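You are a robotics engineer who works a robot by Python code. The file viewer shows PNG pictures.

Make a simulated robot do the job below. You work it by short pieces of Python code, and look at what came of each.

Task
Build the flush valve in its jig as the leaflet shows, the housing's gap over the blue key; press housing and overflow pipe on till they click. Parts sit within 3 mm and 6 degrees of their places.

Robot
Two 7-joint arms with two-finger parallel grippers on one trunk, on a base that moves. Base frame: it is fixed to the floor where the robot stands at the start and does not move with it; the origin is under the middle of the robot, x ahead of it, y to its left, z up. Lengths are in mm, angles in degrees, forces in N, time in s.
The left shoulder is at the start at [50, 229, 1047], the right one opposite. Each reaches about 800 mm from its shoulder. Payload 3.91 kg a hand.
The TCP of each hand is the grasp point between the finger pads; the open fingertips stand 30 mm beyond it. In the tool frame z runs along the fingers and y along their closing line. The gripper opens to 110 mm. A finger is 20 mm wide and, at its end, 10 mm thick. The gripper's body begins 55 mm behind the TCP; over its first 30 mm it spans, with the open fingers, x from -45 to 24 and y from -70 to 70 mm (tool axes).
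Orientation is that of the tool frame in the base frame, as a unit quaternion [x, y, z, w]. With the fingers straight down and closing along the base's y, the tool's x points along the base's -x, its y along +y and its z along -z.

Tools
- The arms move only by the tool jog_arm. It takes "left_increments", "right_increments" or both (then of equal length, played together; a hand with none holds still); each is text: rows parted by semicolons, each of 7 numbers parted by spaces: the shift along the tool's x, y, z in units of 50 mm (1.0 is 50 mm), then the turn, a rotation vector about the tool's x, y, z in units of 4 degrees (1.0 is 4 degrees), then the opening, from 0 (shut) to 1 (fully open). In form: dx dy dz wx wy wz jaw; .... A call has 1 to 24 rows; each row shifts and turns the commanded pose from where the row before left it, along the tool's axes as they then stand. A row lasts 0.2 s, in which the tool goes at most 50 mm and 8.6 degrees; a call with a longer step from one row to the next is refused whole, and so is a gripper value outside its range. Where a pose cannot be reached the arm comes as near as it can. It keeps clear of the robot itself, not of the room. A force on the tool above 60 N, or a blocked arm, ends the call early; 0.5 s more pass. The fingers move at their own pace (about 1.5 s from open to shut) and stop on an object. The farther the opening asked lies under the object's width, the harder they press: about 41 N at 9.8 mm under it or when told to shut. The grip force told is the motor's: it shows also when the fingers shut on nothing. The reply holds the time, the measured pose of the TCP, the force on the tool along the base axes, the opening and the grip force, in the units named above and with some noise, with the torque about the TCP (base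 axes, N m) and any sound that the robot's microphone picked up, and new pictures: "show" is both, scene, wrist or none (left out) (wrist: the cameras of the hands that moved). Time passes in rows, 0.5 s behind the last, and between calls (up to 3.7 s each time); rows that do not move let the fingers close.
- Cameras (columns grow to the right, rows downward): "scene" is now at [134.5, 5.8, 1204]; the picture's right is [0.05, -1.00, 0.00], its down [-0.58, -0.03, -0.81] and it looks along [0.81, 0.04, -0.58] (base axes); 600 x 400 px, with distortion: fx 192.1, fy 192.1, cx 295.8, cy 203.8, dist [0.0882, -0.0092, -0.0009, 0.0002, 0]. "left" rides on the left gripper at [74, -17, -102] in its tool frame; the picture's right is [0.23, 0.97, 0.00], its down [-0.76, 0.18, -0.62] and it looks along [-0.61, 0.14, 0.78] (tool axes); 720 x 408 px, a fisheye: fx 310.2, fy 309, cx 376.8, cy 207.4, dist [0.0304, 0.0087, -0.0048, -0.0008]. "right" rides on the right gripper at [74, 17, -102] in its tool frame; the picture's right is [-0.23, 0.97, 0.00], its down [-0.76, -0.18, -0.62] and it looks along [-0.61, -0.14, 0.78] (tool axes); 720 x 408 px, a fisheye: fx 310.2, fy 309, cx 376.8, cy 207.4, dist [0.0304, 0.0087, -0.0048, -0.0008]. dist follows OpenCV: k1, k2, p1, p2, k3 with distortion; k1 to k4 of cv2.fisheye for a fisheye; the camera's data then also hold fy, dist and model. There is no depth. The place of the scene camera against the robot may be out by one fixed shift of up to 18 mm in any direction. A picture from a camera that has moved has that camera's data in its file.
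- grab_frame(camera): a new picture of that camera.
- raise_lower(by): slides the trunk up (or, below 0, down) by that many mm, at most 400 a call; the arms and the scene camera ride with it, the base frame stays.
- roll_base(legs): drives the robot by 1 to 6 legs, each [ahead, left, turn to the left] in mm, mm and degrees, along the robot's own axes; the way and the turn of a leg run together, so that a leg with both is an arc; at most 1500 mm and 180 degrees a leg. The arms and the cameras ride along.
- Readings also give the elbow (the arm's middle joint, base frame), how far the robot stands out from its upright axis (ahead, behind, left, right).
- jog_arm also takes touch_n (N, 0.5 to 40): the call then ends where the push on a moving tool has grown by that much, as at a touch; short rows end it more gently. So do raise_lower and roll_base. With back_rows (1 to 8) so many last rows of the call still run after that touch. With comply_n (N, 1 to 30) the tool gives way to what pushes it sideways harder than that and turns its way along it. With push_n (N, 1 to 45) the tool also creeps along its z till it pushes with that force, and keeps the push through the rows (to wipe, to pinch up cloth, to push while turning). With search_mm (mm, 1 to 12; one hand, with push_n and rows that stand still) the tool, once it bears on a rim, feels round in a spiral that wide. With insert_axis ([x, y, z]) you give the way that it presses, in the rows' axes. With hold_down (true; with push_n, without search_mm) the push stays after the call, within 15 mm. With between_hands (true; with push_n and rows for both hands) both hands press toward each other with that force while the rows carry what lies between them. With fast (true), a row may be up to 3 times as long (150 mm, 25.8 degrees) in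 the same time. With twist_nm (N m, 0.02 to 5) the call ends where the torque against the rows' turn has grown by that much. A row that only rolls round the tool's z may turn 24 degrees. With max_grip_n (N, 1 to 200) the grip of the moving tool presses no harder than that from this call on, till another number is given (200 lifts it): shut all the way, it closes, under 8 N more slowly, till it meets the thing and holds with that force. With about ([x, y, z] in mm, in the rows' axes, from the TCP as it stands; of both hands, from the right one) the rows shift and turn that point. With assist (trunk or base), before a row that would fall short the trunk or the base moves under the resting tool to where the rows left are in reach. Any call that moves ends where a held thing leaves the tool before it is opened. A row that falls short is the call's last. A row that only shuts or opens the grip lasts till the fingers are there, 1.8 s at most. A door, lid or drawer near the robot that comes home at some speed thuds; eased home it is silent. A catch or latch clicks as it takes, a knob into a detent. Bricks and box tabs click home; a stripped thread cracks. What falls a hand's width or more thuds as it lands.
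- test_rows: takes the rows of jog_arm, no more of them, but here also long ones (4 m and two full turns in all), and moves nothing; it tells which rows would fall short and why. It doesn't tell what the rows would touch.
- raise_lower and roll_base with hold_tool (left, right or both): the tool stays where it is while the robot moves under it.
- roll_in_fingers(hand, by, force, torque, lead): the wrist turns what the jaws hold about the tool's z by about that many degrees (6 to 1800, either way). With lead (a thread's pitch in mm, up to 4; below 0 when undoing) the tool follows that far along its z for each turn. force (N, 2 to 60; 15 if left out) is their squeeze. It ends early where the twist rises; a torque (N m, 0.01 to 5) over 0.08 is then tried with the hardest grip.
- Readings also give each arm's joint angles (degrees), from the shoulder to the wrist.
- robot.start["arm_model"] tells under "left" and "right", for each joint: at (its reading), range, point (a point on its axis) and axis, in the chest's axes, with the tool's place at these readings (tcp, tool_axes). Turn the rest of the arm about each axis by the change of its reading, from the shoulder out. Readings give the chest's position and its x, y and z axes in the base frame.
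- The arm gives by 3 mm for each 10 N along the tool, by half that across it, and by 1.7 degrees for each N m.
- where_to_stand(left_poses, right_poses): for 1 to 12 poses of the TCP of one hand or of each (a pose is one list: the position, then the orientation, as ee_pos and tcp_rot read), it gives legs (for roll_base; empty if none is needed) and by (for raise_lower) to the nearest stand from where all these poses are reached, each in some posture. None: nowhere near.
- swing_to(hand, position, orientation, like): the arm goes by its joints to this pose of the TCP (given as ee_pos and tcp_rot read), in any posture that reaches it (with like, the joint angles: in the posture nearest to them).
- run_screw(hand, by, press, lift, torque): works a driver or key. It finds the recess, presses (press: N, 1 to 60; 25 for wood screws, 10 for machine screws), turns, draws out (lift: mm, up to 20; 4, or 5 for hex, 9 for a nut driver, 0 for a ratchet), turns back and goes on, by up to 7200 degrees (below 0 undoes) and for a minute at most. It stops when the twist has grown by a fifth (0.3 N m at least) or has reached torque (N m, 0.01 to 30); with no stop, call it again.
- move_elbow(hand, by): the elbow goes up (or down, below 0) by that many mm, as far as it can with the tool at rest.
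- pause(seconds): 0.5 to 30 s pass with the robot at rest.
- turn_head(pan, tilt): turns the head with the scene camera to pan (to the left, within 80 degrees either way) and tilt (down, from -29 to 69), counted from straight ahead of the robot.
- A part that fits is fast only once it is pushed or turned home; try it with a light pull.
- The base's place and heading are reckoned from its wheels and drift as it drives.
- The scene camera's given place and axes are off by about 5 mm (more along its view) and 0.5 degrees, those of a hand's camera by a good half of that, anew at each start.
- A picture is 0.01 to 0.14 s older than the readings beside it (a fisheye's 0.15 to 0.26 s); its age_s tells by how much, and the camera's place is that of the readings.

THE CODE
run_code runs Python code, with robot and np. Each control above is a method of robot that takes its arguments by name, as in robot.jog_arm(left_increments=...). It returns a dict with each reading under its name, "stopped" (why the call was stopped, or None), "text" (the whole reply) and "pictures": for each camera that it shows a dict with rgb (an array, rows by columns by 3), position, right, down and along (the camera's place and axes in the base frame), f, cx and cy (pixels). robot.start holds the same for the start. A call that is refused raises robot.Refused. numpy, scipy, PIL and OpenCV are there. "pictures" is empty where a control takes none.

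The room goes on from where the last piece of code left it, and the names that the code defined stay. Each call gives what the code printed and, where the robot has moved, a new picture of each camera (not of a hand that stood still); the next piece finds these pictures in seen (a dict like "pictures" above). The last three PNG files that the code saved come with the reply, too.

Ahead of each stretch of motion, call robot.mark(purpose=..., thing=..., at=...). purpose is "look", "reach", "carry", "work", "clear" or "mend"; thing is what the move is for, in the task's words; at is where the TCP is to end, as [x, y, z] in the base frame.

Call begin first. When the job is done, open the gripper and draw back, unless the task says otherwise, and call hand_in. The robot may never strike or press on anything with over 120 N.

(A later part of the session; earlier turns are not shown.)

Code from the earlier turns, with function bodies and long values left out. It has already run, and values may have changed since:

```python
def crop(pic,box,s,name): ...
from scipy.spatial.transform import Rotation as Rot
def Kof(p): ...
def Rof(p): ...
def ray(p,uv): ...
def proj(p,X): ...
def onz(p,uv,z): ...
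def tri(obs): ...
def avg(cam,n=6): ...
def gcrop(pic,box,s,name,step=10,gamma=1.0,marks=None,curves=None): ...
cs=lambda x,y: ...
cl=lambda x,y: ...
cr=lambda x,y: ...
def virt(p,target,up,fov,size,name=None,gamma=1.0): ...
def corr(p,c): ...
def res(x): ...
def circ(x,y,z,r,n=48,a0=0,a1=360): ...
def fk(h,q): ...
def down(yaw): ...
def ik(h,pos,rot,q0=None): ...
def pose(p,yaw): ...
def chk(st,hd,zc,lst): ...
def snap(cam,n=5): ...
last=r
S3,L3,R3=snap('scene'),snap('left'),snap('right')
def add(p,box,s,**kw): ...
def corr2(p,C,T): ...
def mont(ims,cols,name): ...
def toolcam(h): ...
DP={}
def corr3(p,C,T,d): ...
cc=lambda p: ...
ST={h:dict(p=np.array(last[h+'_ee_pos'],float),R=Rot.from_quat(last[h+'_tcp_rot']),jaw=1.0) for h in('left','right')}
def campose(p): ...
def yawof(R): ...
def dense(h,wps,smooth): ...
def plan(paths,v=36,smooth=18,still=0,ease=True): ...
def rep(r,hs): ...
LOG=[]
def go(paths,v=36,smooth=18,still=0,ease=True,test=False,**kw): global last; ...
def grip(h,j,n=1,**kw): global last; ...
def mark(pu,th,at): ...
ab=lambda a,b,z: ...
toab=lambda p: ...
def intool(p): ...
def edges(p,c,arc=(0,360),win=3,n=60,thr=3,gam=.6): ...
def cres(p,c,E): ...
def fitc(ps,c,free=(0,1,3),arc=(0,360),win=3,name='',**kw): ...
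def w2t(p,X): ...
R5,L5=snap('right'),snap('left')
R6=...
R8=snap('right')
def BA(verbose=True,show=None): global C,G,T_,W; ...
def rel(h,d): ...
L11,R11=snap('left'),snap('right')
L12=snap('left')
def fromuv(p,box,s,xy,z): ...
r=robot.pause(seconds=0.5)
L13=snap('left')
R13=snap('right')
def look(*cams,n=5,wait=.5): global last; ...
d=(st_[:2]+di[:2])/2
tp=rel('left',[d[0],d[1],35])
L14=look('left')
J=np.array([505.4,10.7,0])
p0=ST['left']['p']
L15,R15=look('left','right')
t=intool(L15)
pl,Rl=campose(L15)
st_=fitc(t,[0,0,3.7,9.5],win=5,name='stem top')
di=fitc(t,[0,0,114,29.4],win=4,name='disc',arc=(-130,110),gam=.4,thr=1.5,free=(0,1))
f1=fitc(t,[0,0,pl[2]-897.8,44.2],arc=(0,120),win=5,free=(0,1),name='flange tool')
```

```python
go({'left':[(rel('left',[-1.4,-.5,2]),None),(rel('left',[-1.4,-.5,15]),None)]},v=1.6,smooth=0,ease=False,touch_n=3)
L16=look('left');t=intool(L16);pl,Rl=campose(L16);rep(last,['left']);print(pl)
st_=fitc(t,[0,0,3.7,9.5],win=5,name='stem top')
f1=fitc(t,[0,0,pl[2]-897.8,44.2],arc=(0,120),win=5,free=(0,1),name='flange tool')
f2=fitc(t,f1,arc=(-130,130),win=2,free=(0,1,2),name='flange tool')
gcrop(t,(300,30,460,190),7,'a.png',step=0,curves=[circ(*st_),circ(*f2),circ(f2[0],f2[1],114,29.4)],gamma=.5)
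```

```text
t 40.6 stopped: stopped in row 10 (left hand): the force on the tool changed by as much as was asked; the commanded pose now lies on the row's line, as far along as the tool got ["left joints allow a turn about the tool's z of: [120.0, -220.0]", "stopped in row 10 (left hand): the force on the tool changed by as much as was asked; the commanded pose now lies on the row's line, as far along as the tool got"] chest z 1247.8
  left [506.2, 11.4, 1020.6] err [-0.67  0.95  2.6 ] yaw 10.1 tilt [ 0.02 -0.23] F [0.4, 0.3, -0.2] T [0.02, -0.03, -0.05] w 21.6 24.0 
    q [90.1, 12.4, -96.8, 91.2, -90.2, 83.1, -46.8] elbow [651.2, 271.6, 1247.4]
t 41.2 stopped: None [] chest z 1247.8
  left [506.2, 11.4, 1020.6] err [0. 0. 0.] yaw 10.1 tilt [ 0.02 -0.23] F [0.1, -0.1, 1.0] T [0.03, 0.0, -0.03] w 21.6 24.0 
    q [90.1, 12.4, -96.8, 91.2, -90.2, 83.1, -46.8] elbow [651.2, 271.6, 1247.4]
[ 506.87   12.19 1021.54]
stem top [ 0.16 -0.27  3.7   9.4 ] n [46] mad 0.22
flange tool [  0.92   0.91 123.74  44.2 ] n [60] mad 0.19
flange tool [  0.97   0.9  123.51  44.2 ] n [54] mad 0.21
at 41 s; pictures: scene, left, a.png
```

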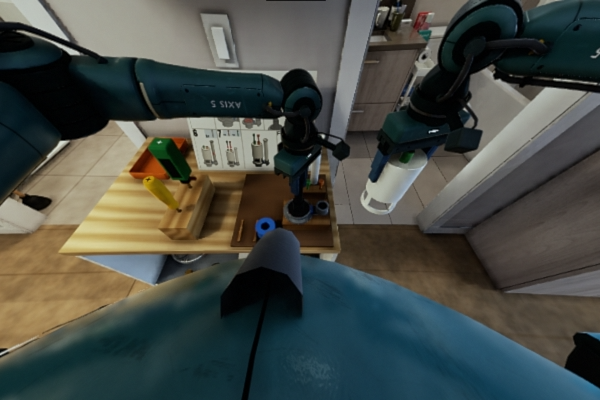

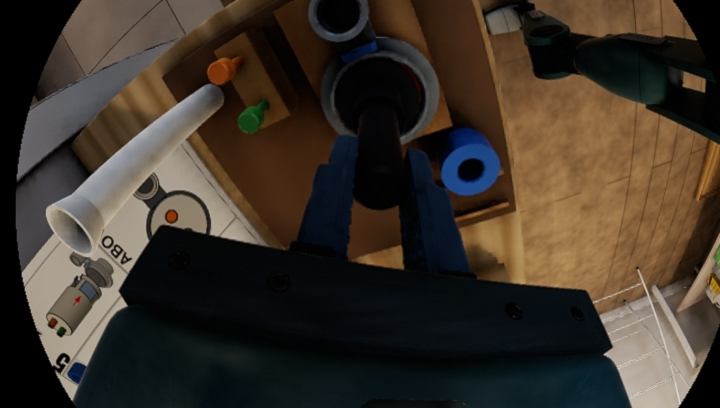

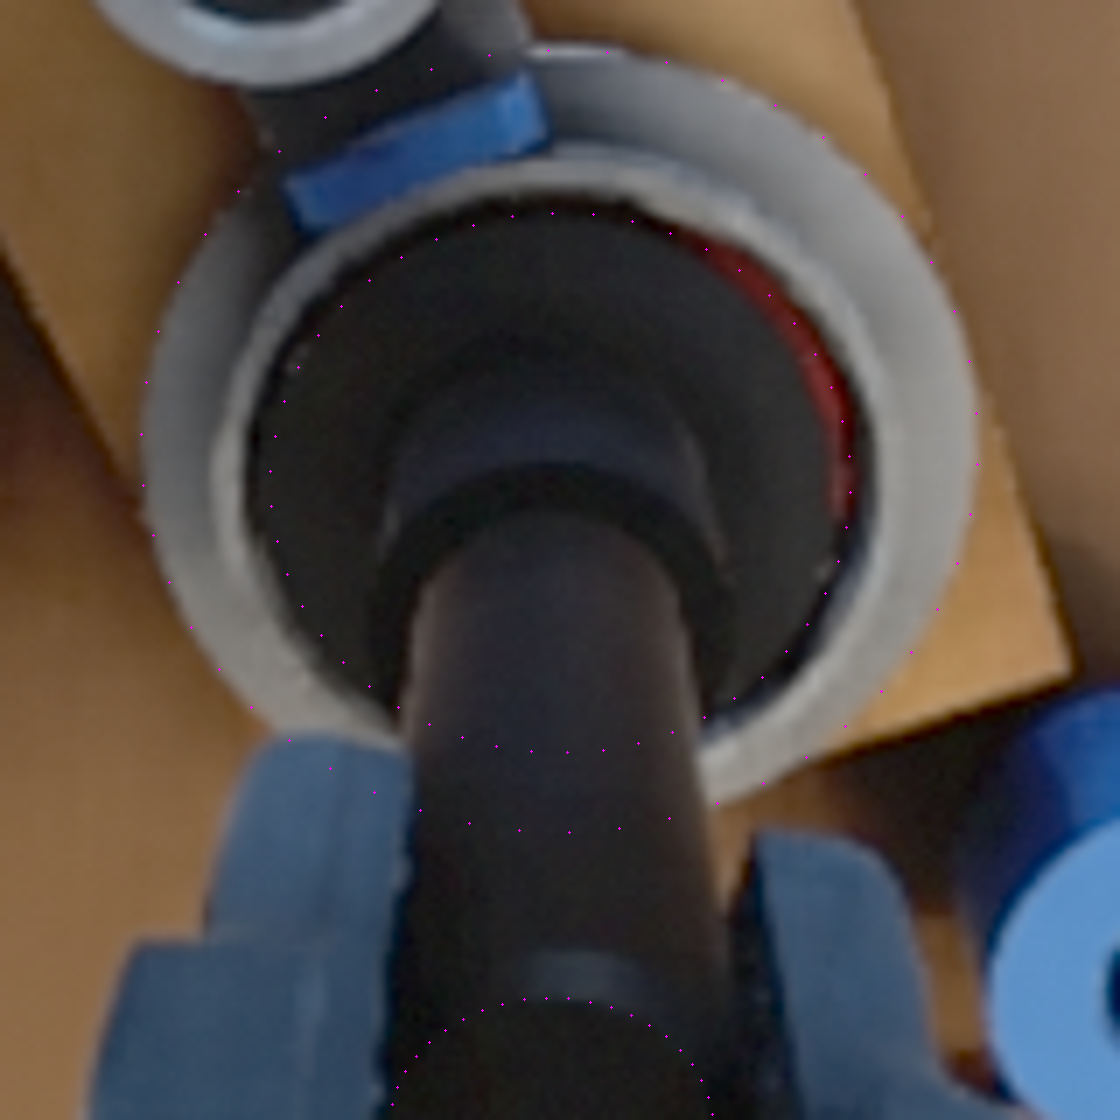

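```python
ST['left']['p']=np.array([506.7,10.9,1021.]);ST['left']['R']=down(10)
FL=W['float']
mark('clear','stem',[506.7,10.9,1060])
grip('left',0.36,max_grip_n=25)
mark('reach','float',[FL[0],FL[1],900])
p0=ST['left']['p']
go({'left':[(p0+[3,1,42],None,.55),([FL[0]-4,FL[1]-14,1062],10,.66),([FL[0],FL[1],1020],10,.66),([FL[0],FL[1],930],10,.66)]},v=38,smooth=11)
L17,R17=look('left','right');t=intool(L17);DP[id(R17)]=DP[id(R8)];pl,Rl=campose(L17);rep(last,['left']);print(pl)
fo=fitc(t,[0,0,39,27],win=6,name='float',arc=(60,300)); fh=fitc(t,[*fo[:3],12.3],win=3,name='hole')
gcrop(t,(260,50,500,230),5,'a.png',step=0,curves=[circ(*fo),circ(*fh)],gamma=.6)
gcrop(cc(R17),(490,60,660,230),6,'b.png',step=0,gamma=.5,curves=[circ(J[0],J[1],1017.5,9.4),circ(J[0],J[1],897.8,44.2),circ(J[0],J[1],948,15)])
```

```text
t 41.7 stopped: None ["left joints allow a turn about the tool's z of: [120.0, -220.0]"] chest z 1247.8
  left [506.3, 11.4, 1020.6] err [-0.4  0.5 -0.4] yaw 10.1 tilt [ 0.01 -0.11] F [0.4, 0.5, 0.3] T [0.02, -0.02, 0.01] w 39.7 0.0 
    q [90.1, 12.4, -96.8, 91.2, -90.2, 83.1, -46.9] elbow [655.3, 272.0, 1244.5]
t 44.0 stopped: None ["left joints allow a turn about the tool's z of: [130.0, -220.0]"] chest z 1247.6
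  left [533.5, 114.2, 931.5] err [-1.74  1.87  1.5 ] yaw 10.1 tilt [ 0.02 -0.23] F [-0.9, 0.1, -0.8] T [-0.01, 0.02, 0.01] w 71.2 0.1 
    q [81.8, 29.2, -104.8, 109.2, -103.5, 74.7, -42.9] elbow [691.4, 354.2, 1205.7]
t 44.5 stopped: None [] chest z 1247.6
  left [533.5, 114.2, 931.9] err [-1.74  1.87  1.9 ] yaw 10.1 tilt [ 0.02 -0.23] F [-0.3, 0.5, 0.6] T [-0.02, -0.02, 0.0] w 71.2 0.1 
    q [81.9, 29.3, -104.8, 109.3, -103.5, 74.7, -42.9] elbow [692.1, 355.1, 1205.0]
[534.91 112.96 931.09]
float [-1.56 -0.61 39.   27.19] n [58] mad 0.01
hole [-0.59 -0.81 39.   11.84] n [60] mad 0.17
at 44 s; pictures: scene, left, a.png, b.png
```

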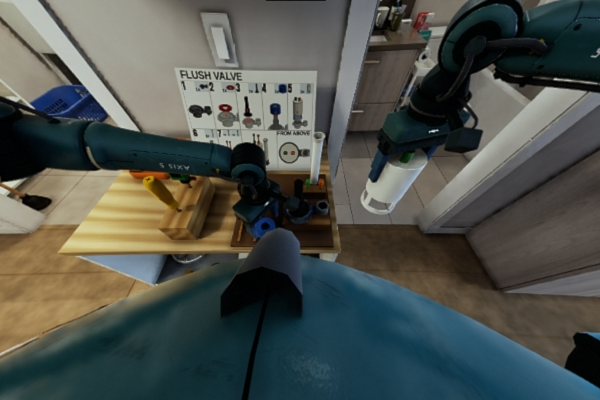

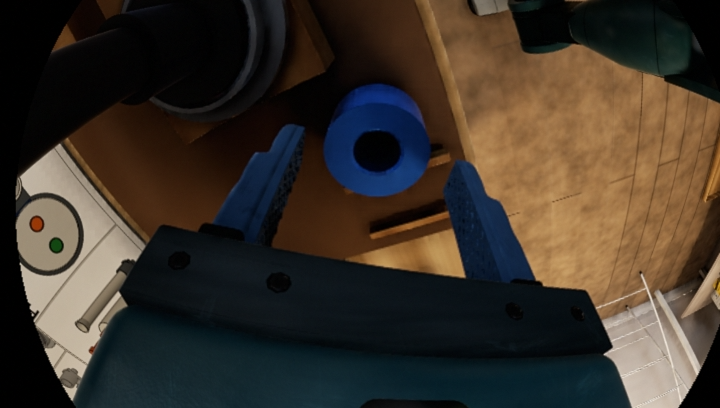

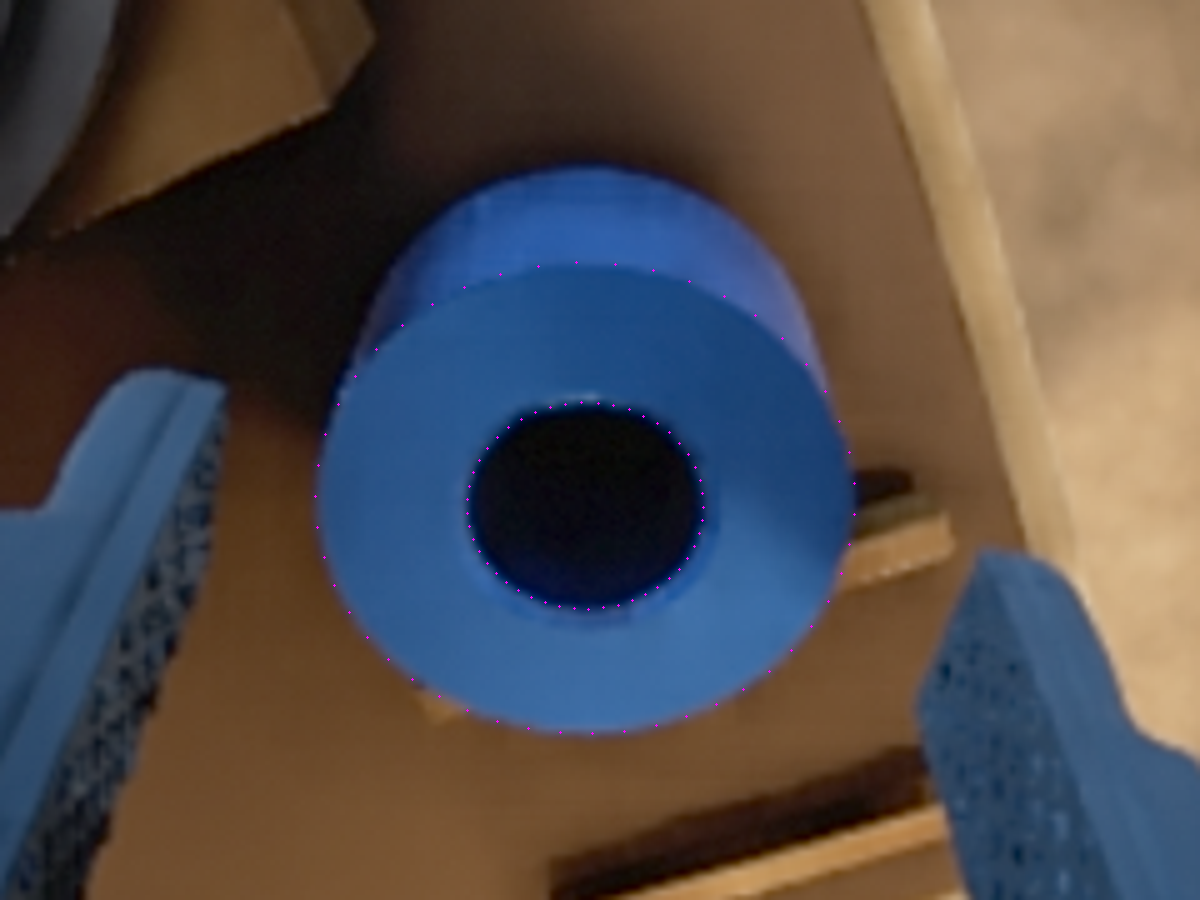

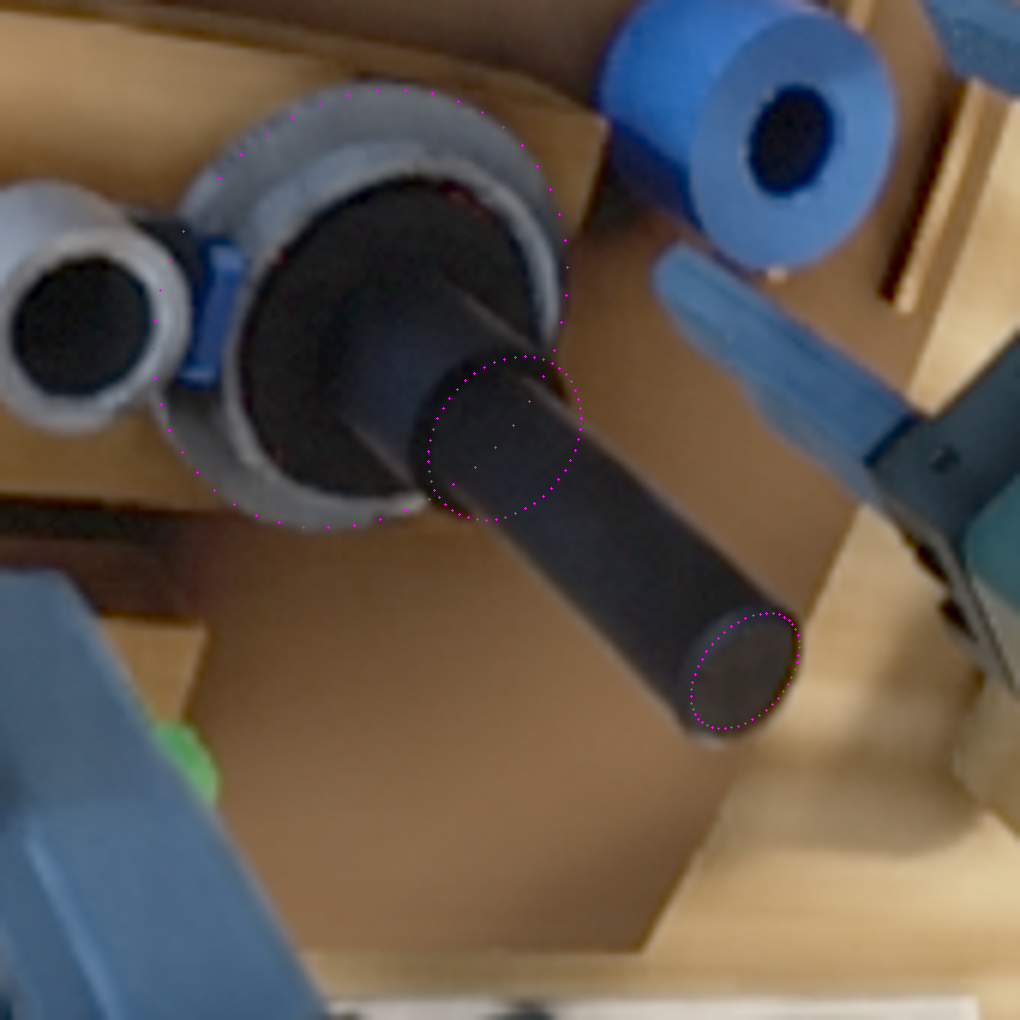

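```python
tp=rel('left',[-1.0,-.3,27.5])
go({'left':[(tp,None,.6)]},v=14)
L18=look('left',n=3);t=intool(L18)
fo=fitc(t,[0,0,11,27.1],win=8,name='float',arc=(60,300),free=(0,1,2))
E=edges(t,fo,(60,300),1.4); assert len(E)>48 and np.hypot(*fo[:2])<2.5
grip('left',0.0,max_grip_n=25); assert 50<last['left_gripper_width']<57
ST['left']['p']=(ST['left']['p']+np.array(last['left_ee_pos'])+campose(L18)[0])/3
SX=np.array([506.6,11.0,0])
mark('carry','float',SX+[0,0,990])
p0=ST['left']['p']
go({'left':[([p0[0],p0[1]-6,1030],None),(SX+[15,52,1079],10),(SX+[1,3,1079],10),(SX+[0,0,1069],10)]},v=32,smooth=9)
L19,R19=look('left','right');t=intool(L19);DP[id(R19)]=DP[id(R8)];pl,Rl=campose(L19);rep(last,['left']);print(pl)
fo=fitc(t,fo,win=5,name='float',arc=(120,240),free=(0,1))
fh=fitc(t,[*fo[:2],fo[2]+1.5,12],win=3,name='hole')
f1=fitc(t,[0,0,pl[2]-897.8,44.2],arc=(0,80),win=4,free=(0,1),name='flange tool')
gcrop(t,(290,10,470,230),5,'a.png',step=0,curves=[circ(*fo),circ(*f1),circ(fh[0],fh[1],pl[2]-947,15.5)],gamma=.5)
gcrop(cc(R19),(490,60,690,260),5,'b.png',step=0,gamma=.5,curves=[circ(J[0],J[1],1017.5,9.4),circ(J[0],J[1],pl[2]-43.5,27)])
```

```text
t 45.5 stopped: None ["left joints allow a turn about the tool's z of: [130.0, -250.0]"] chest z 1247.6
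  left [535.0, 113.1, 901.7] err [-1.28  0.89 -0.8 ] yaw 10.1 tilt [ 0.02 -0.23] F [0.1, -0.1, 0.7] T [0.01, 0.0, -0.01] w 65.6 0.0 
    q [78.9, 28.4, -106.4, 106.4, -106.4, 72.2, -43.7] elbow [688.8, 352.4, 1185.5]
float [ 0.59  0.55 10.52 27.1 ] n [59] mad 0.16
t 46.9 stopped: None ["left joints allow a turn about the tool's z of: [130.0, -250.0]"] chest z 1247.6
  left [535.1, 113.2, 901.6] err [-1.18  0.99 -0.9 ] yaw 10.1 tilt [ 0.02 -0.23] F [-0.1, -0.2, -0.6] T [-0.04, 0.01, 0.01] w 51.9 22.4 
    q [78.9, 28.4, -106.4, 106.4, -106.3, 72.2, -43.7] elbow [688.8, 352.4, 1185.5]
t 49.3 stopped: None ["left joints allow a turn about the tool's z of: [120.0, -220.0]"] chest z 1247.8
  left [506.8, 8.7, 1069.0] err [ 0.2 -2.3  0. ] yaw 10.1 tilt [ 0.02 -0.23] F [-0.3, 0.3, 0.0] T [0.01, 0.01, 0.03] w 51.9 22.5 
    q [94.4, 12.5, -93.5, 91.3, -86.0, 87.3, -47.1] elbow [652.9, 273.9, 1272.1]
t 49.8 stopped: None [] chest z 1247.8
  left [506.7, 8.9, 1068.9] err [ 0.1 -2.1 -0.1] yaw 10.1 tilt [ 0.02 -0.23] F [0.1, 0.0, -0.7] T [-0.02, 0.04, -0.02] w 51.9 22.7 
    q [94.4, 12.5, -93.5, 91.4, -85.9, 87.2, -47.0] elbow [652.9, 273.9, 1272.1]
[ 508.18   10.   1068.89]
float [ 1.24 -0.2  10.52 27.1 ] n [60] mad 0.19
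hole [ 0.79 -0.18 12.02 11.99] n [56] mad 0.17
flange tool [  0.38   2.53 171.09  44.2 ] n [60] mad 0.19
at 50 s; pictures: scene, left, a.png, b.png
```

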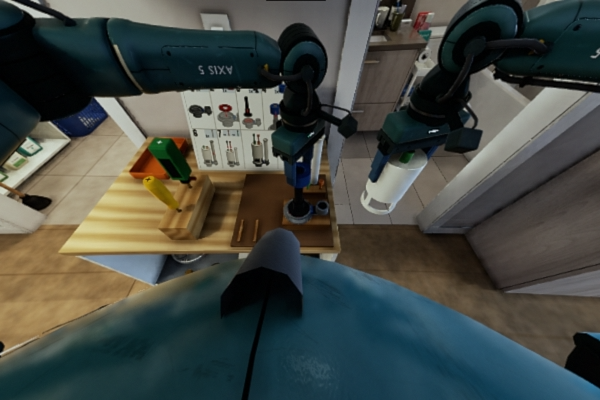

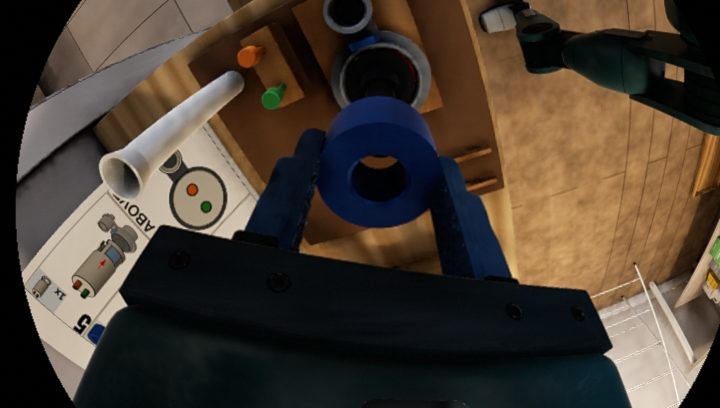

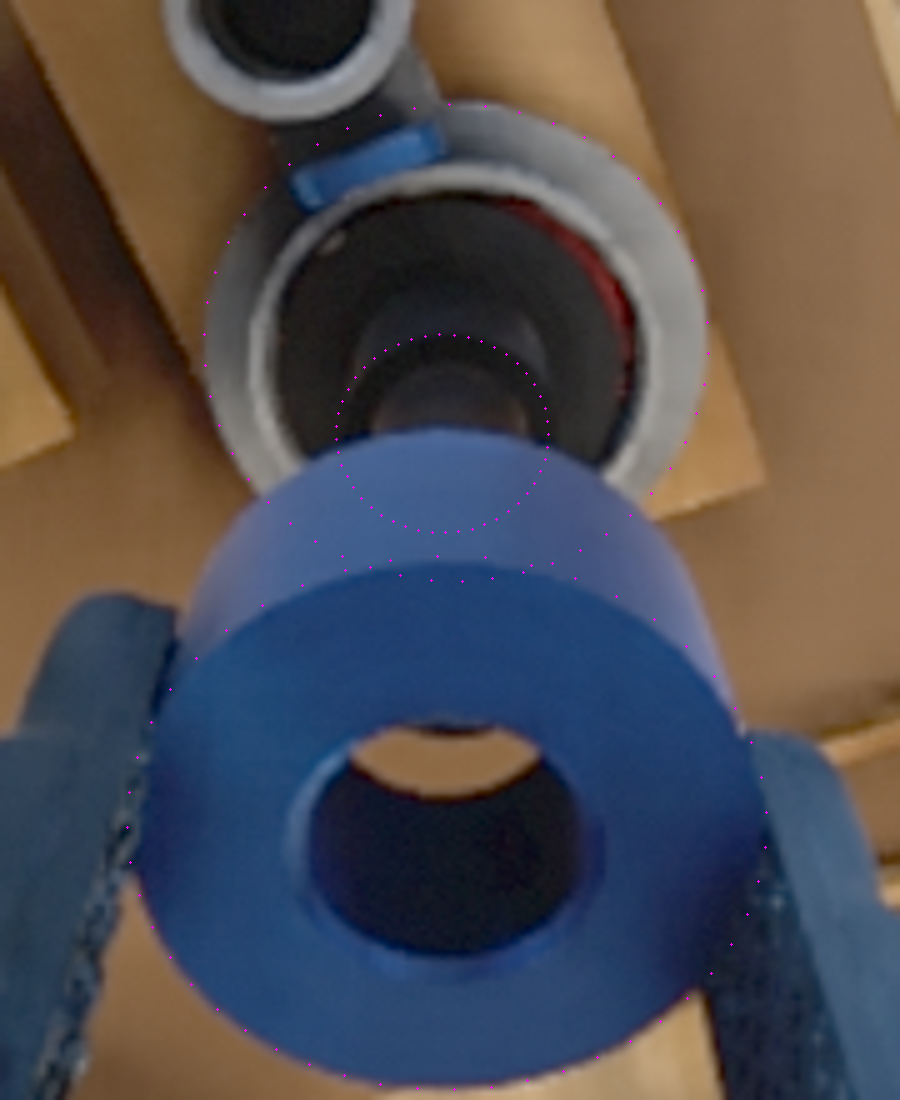

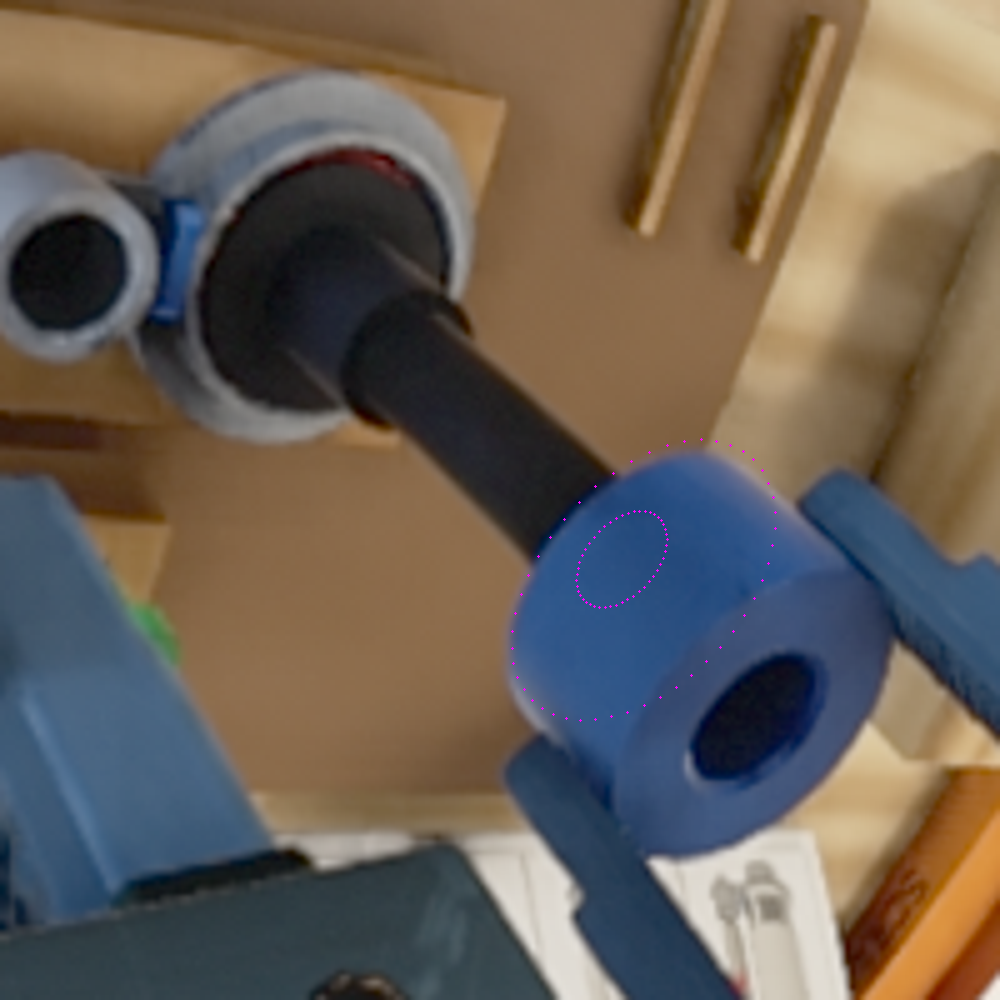

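```python
e=fromuv(t,(290,10),5,(447,738),pl[2]-1017.3); u=e[:2]-t['position'][:2];u/=np.linalg.norm(u); print('tip by far edge',e[:2]-9.8*u)
def rows(h,steps,jaw=None,**kw):
    global last
    j=ST[h]['jaw'] if jaw is None else jaw
    txt=';'.join('%.5f %.5f %.5f %.5f %.5f %.5f %.4f'%(*(np.array(s[:3])/50),*(np.array((list(s)+[0,0,0])[3:6])/4),j) for s in steps)
    r=robot.jog_arm(**{h+'_increments':txt},**kw); last=r; LOG.append(r)
    for s in steps:
        ST[h]['p']=rel(h,s[:3]); ST[h]['R']=ST[h]['R']*Rot.from_rotvec((list(s)+[0,0,0])[3:6],degrees=True)
    ST[h]['jaw']=j; rep(r,[h])
    if r['stopped'] or 'push_n' in kw or 'comply_n' in kw: ST[h]['p']=np.array(r[h+'_ee_pos'],float); ST[h]['R']=Rot.from_quat(r[h+'_tcp_rot'])
    return r
rows('left',[(-1,1.1,2.5),(0,0,2.5),(0,0,2.5),(0,0,2.5),(0,0,3),(0,0,4)]+[(0,0,5)]*11+[(0,0,3)]+[(0,0,1.8)]*6,touch_n=3)
L20,R20=look('left','right');t=intool(L20);DP[id(R20)]=DP[id(R8)];pl,Rl=campose(L20);rep(last,['left']);print(pl)
fo=fitc(t,fo,win=5,name='float',arc=(60,140),free=(0,1))
f1=fitc(t,[0,0,pl[2]-897.8,44.2],arc=(0,80),win=5,free=(0,1),name='flange tool')
gcrop(t,(280,10,480,270),4.5,'a.png',step=0,curves=[circ(*fo),circ(*f1)],gamma=.5)
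gcrop(cc(R20),(490,60,690,260),5,'b.png',step=0,gamma=.5,curves=[circ(J[0],J[1],1017.5,9.4),circ(J[0],J[1],947,27)])
```

```text
tip by far edge [-0.92  0.42]
t 55.5 stopped: stopped in row 24 (left hand): the force on the tool changed by as much as was asked; the commanded pose now lies on the row's line, as far along as the tool got ["left joints allow a turn about the tool's z of: [120.0, -220.0]", "stopped in row 24 (left hand): the force on the tool changed by as much as was asked; the commanded pose now lies on the row's line, as far along as the tool got"] chest z 1247.8
  left [507.4, 11.4, 985.6] err [ 0.01 -0.86  2.4 ] yaw 10.1 tilt [ 0.02 -0.23] F [0.0, -0.8, 0.6] T [0.01, 0.03, 0.02] w 51.9 22.4 
    q [86.7, 12.0, -99.1, 90.1, -93.5, 80.1, -47.0] elbow [650.0, 270.0, 1225.0]
t 56.0 stopped: None [] chest z 1247.8
  left [507.4, 11.4, 985.6] err [0. 0. 0.] yaw 10.1 tilt [ 0.02 -0.23] F [0.3, 0.2, 0.8] T [-0.02, -0.01, -0.02] w 51.9 22.9 
    q [86.7, 12.0, -99.1, 90.1, -93.5, 80.1, -47.0] elbow [650.0, 270.0, 1225.0]
[508.18  11.39 985.07]
float [ 1.1  -0.43 10.52 27.1 ] n [46] mad 0.21
flange tool [ 1.98  0.34 87.27 44.2 ] n [60] mad 0.20
at 56 s; pictures: scene, left, a.png, b.png
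```

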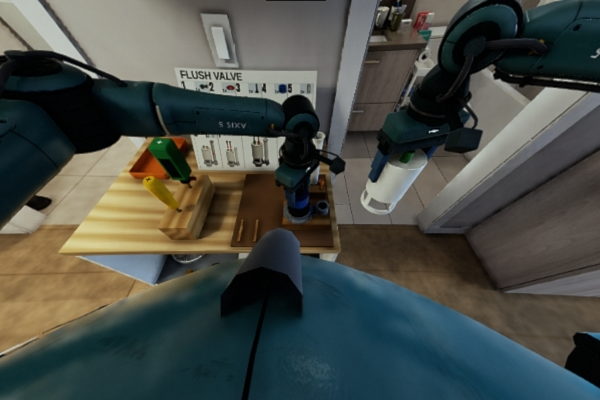

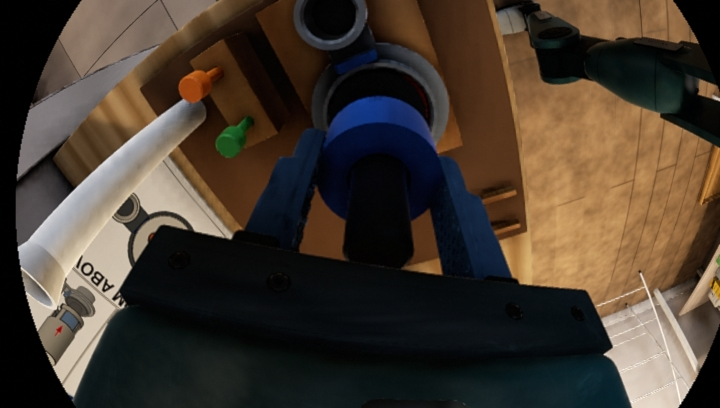

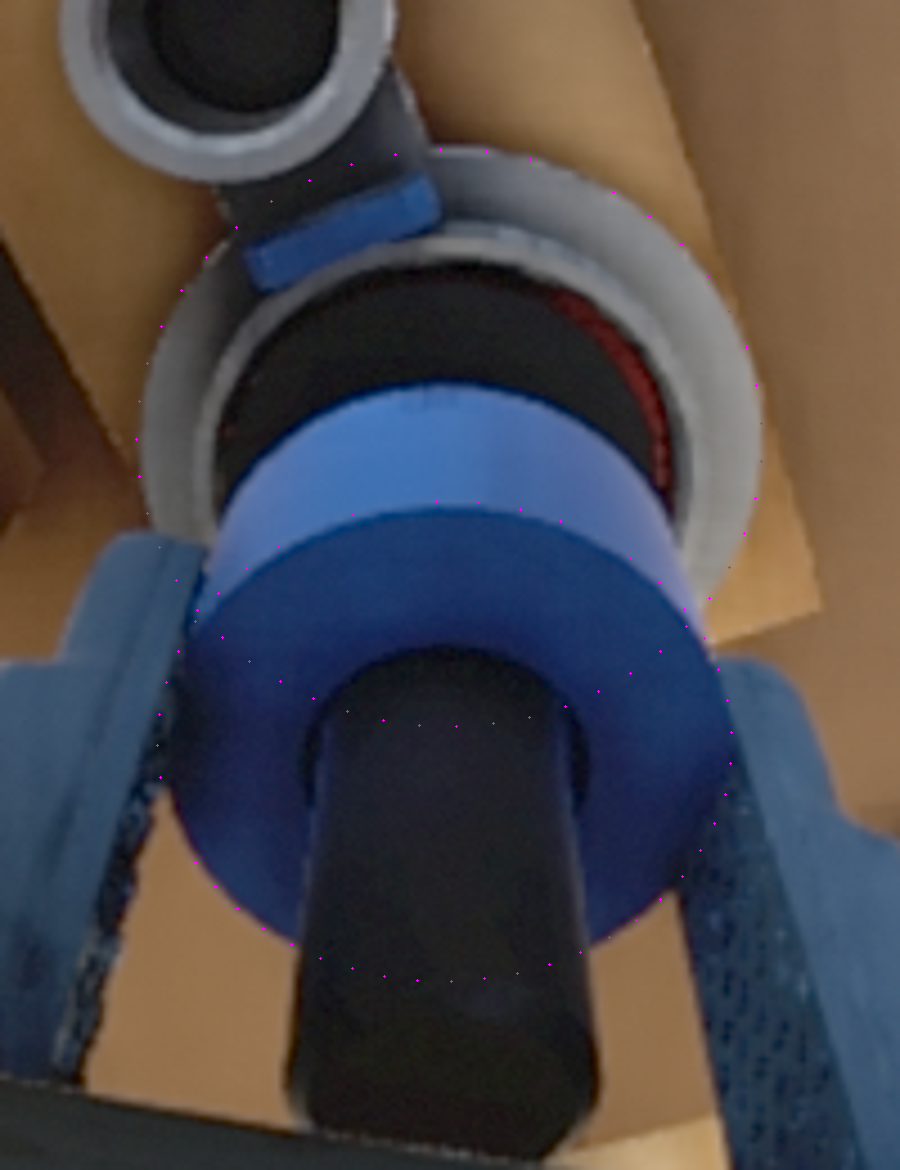

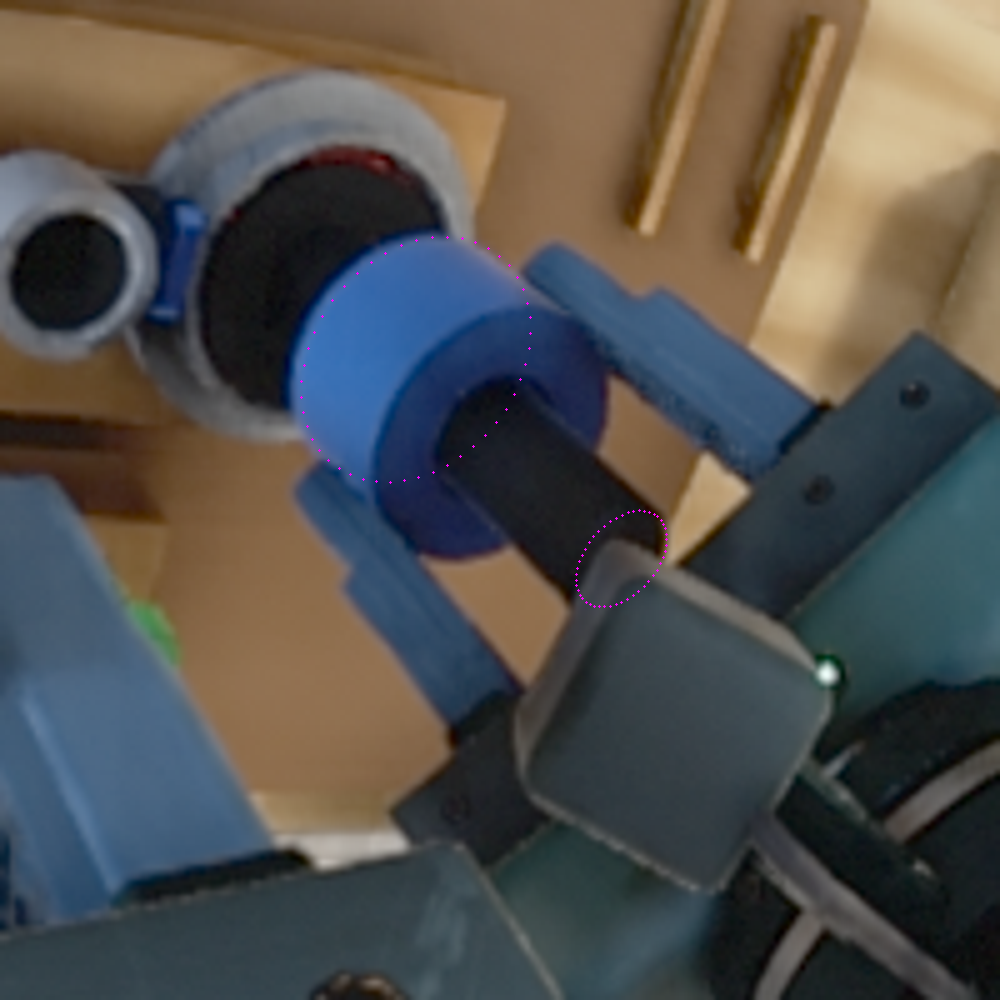

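```python
t=intool(R20)
gcrop(t,(250,125,500,290),5,'a.png',step=20,gamma=.6)
mont([gcrop(intool(p),(315,40,435,100),11,None,step=10,gamma=.8) for p in (R6,R20)],1,'b.png')
gcrop(intool(R5),(270,120,410,290),7,'c.png',step=10,gamma=.7)
ps=[cc(R5),cc(R8),cc(L11)]
fl=fitc(ps,[505.4,10.8,897.8,44.2],free=(0,1),win=2,name='flange',arc=[(60,200),(100,220),(100,200)])
for p in ps+[cc(R3)]:
    so=fitc(p,[457.4,-37.5,921,12.85],free=(0,1,3),name='sock in');print(np.degrees(np.arctan2(so[1]-fl[1],so[0]-fl[0])))
d=W['jigR']-W['jigfar'];print(np.degrees(np.arctan2(d[1],d[0])));d=W['matN']-W['matL'];print(np.degrees(np.arctan2(d[1],d[0])))
```

```text
flange [504.94  10.29 897.8   44.2 ] n [15, 30, 60] mad 0.48
sock in [458.4  -37.03 921.    12.89] n [60] mad 0.03
-134.5244756941298
sock in [457.39 -37.62 921.    12.66] n [60] mad 0.19
-134.7837921491313
sock in [457.98 -37.61 921.    13.02] n [60] mad 0.04
-134.43044260704332
sock in [457.35 -37.7  921.    12.22] n [60] mad 0.17
-134.7594399506267
-134.6342626438445
-134.5558639718681
at 56 s; pictures: a.png, b.png, c.png
```

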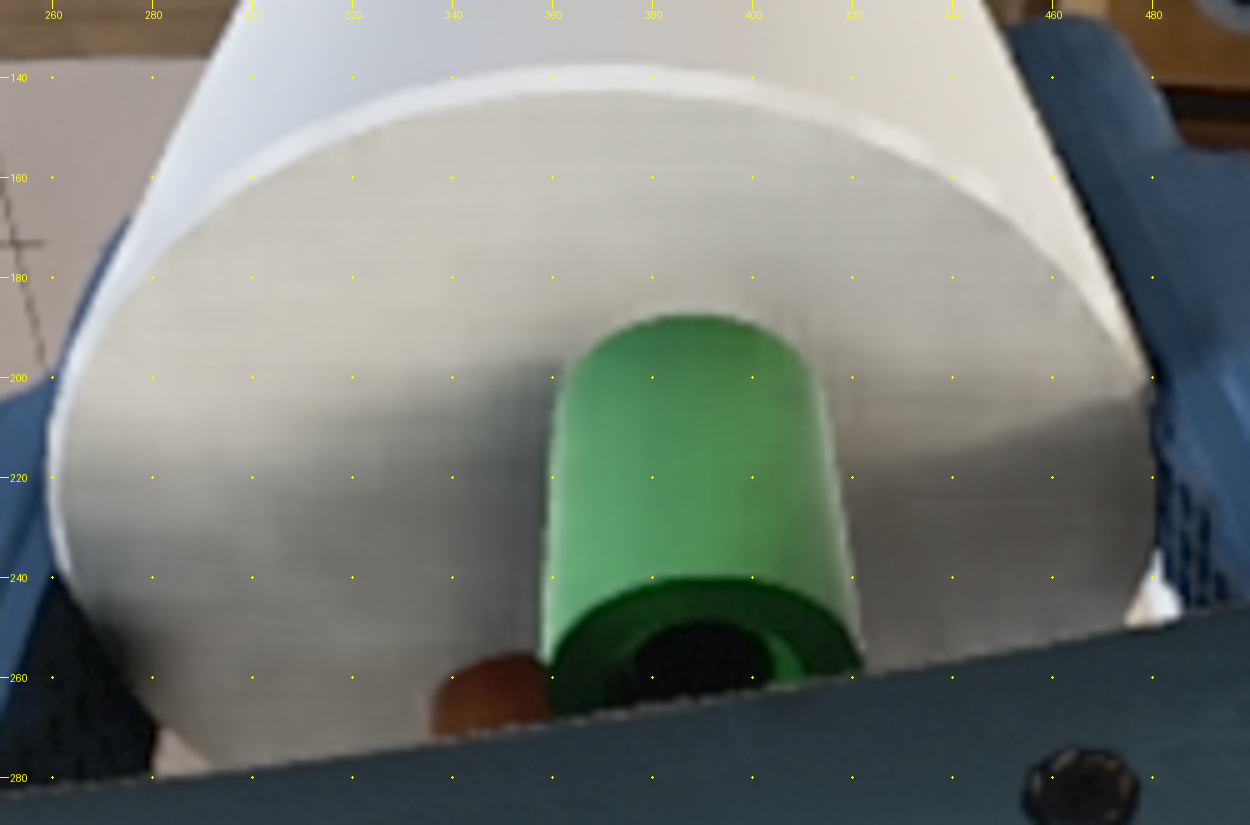

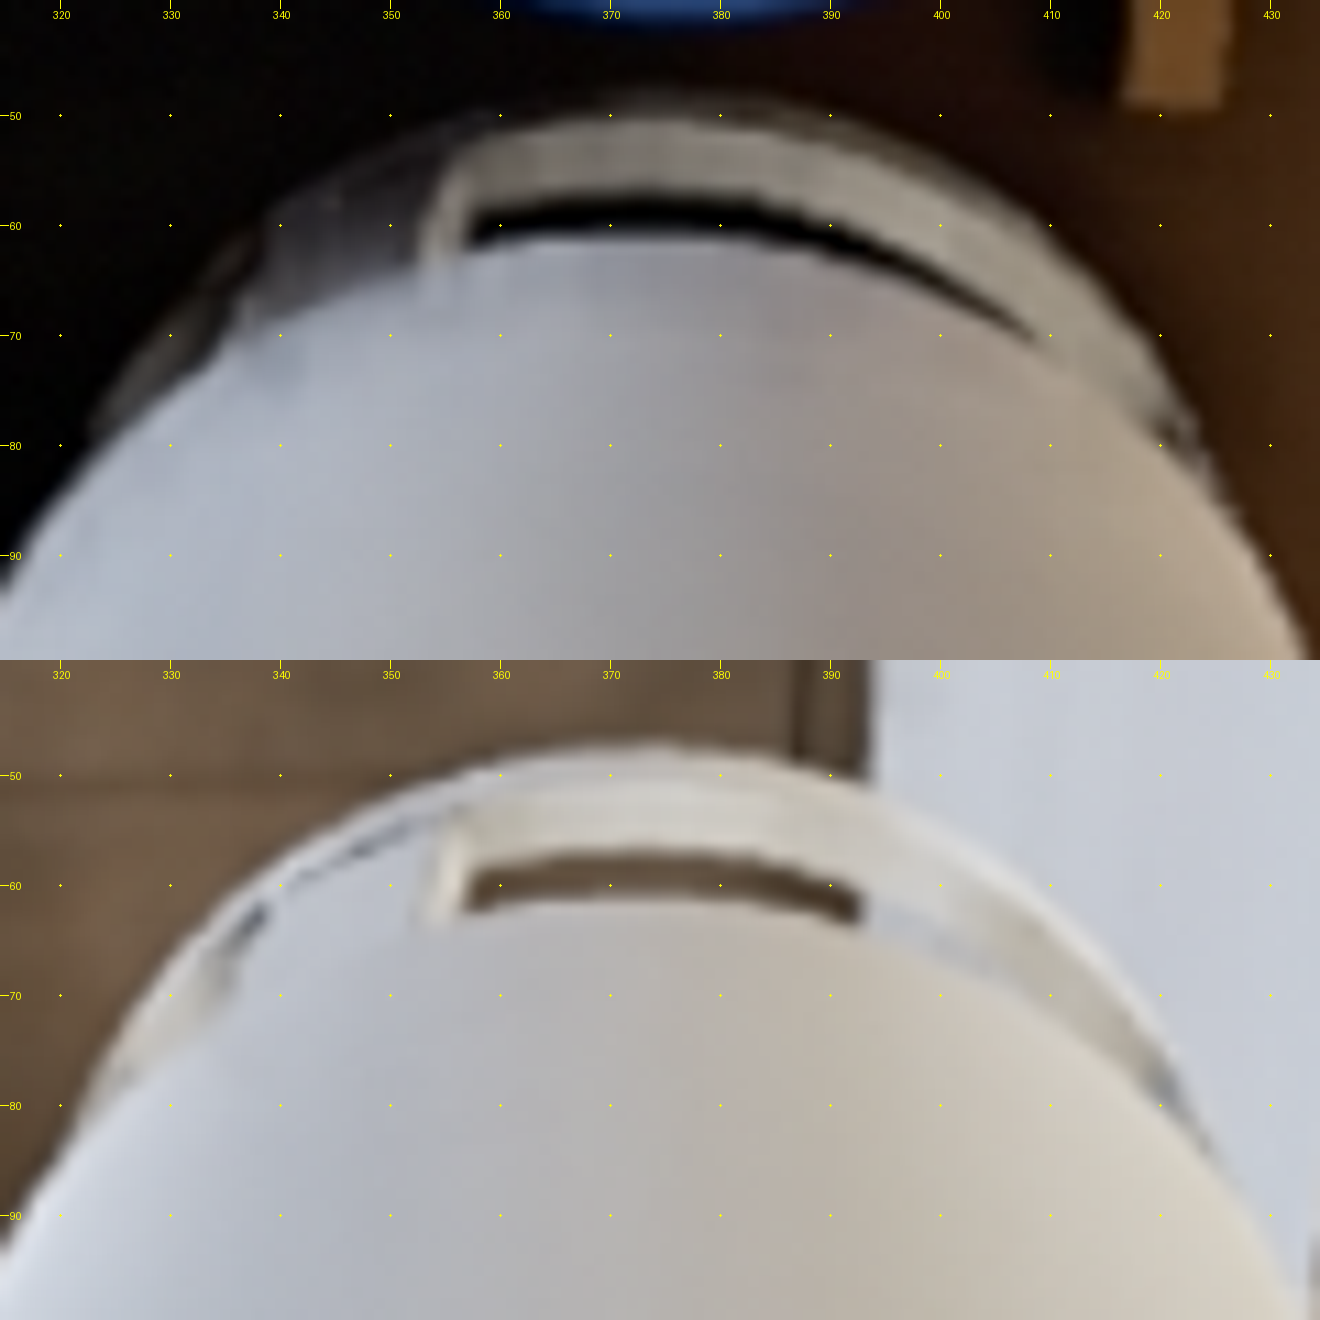

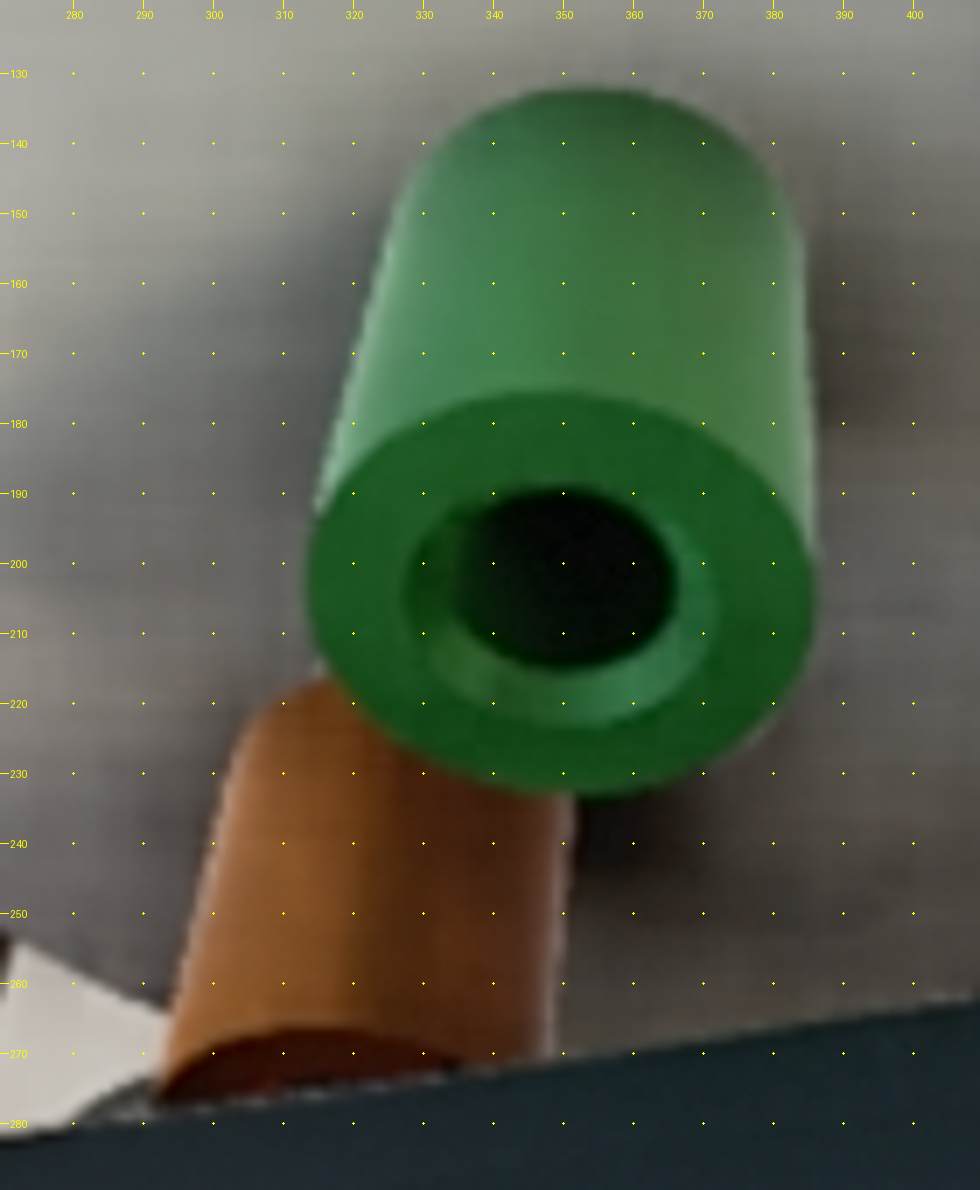

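```python
t=intool(R20)
ht=fitc(t,[-2,-.3,-23.5,38.3],arc=(-60,80),win=4,name='top',free=(0,1,3))
gb=fitc(t,[11.3,8.5,-23.5,8.5],arc=(-50,70),win=4,name='gbase',free=(0,1))
ob=fitc(t,[-15,-9,-23.5,8.5],arc=(-45,15),win=4,name='obase',free=(0,1))
ang=lambda a,b:np.degrees(np.arctan2(b[1]-a[1],b[0]-a[0]))
print(ang(ob,gb),np.linalg.norm(gb-ob),(gb+ob)/2,ang(ht,gb))
rb=fitc(t,[-2,0,119.5,41],arc=(-35,20),win=3,name='ring bottom',free=(0,1))
rb2=fitc(t,[-2,0,119.5,41],arc=(-40,65),win=3,name='ring bottom',free=(0,1,3),thr=1)
a=onz(t,(338.5,61.5),109.5);b=onz(t,(355.3,54),109.5);print(a,b,ang(rb,a),ang(rb,b),(ang(rb,a)+ang(rb,b))/2+45)
t5=intool(R5)
g5=fitc(t5,[31,3,-43,8.5],name='g5',win=5);o5=fitc(t5,[4.5,-14.5,-43,g5[3]],arc=(-5,55),free=(0,1),name='o5',win=5);print(ang(o5,g5),np.linalg.norm(g5-o5))
gcrop(t,(250,35,500,290),4.5,'a.png',step=0,gamma=.8,curves=[circ(*c,n=72) for c in(ht,gb,ob,rb)])
gcrop(t5,(270,120,410,290),6,'c.png',step=0,gamma=.7,curves=[circ(*g5),circ(*o5)])
```

```text
top [ -1.16  -0.31 -23.5   39.11] n [23] mad 0.20
gbase [ 12.8    8.69 -23.5    8.5 ] n [60] mad 0.19
obase [-14.09  -8.92 -23.5    8.5 ] n [60] mad 0.18
33.22283767488111 32.147271504127204 [ -0.65  -0.12 -23.5    8.5 ] 32.78880123423911
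ring bottom [ -0.98   0.32 119.5   41.  ] n [60] mad 0.01
ring bottom [  2.58  -0.18 119.5   37.56] n [60] mad 0.20
[ 36.8  -14.27 109.5 ] [ 38.95  -2.17 109.5 ] -21.112190455276913 -3.5621336345802135 32.66283795507144
g5 [ 31.5    2.76 -43.     8.62] n [60] mad 0.17
o5 [  4.18 -15.07 -43.     8.62] n [60] mad 0.19
33.12803953061552 32.623791078663096
at 56 s; pictures: a.png, c.png
```

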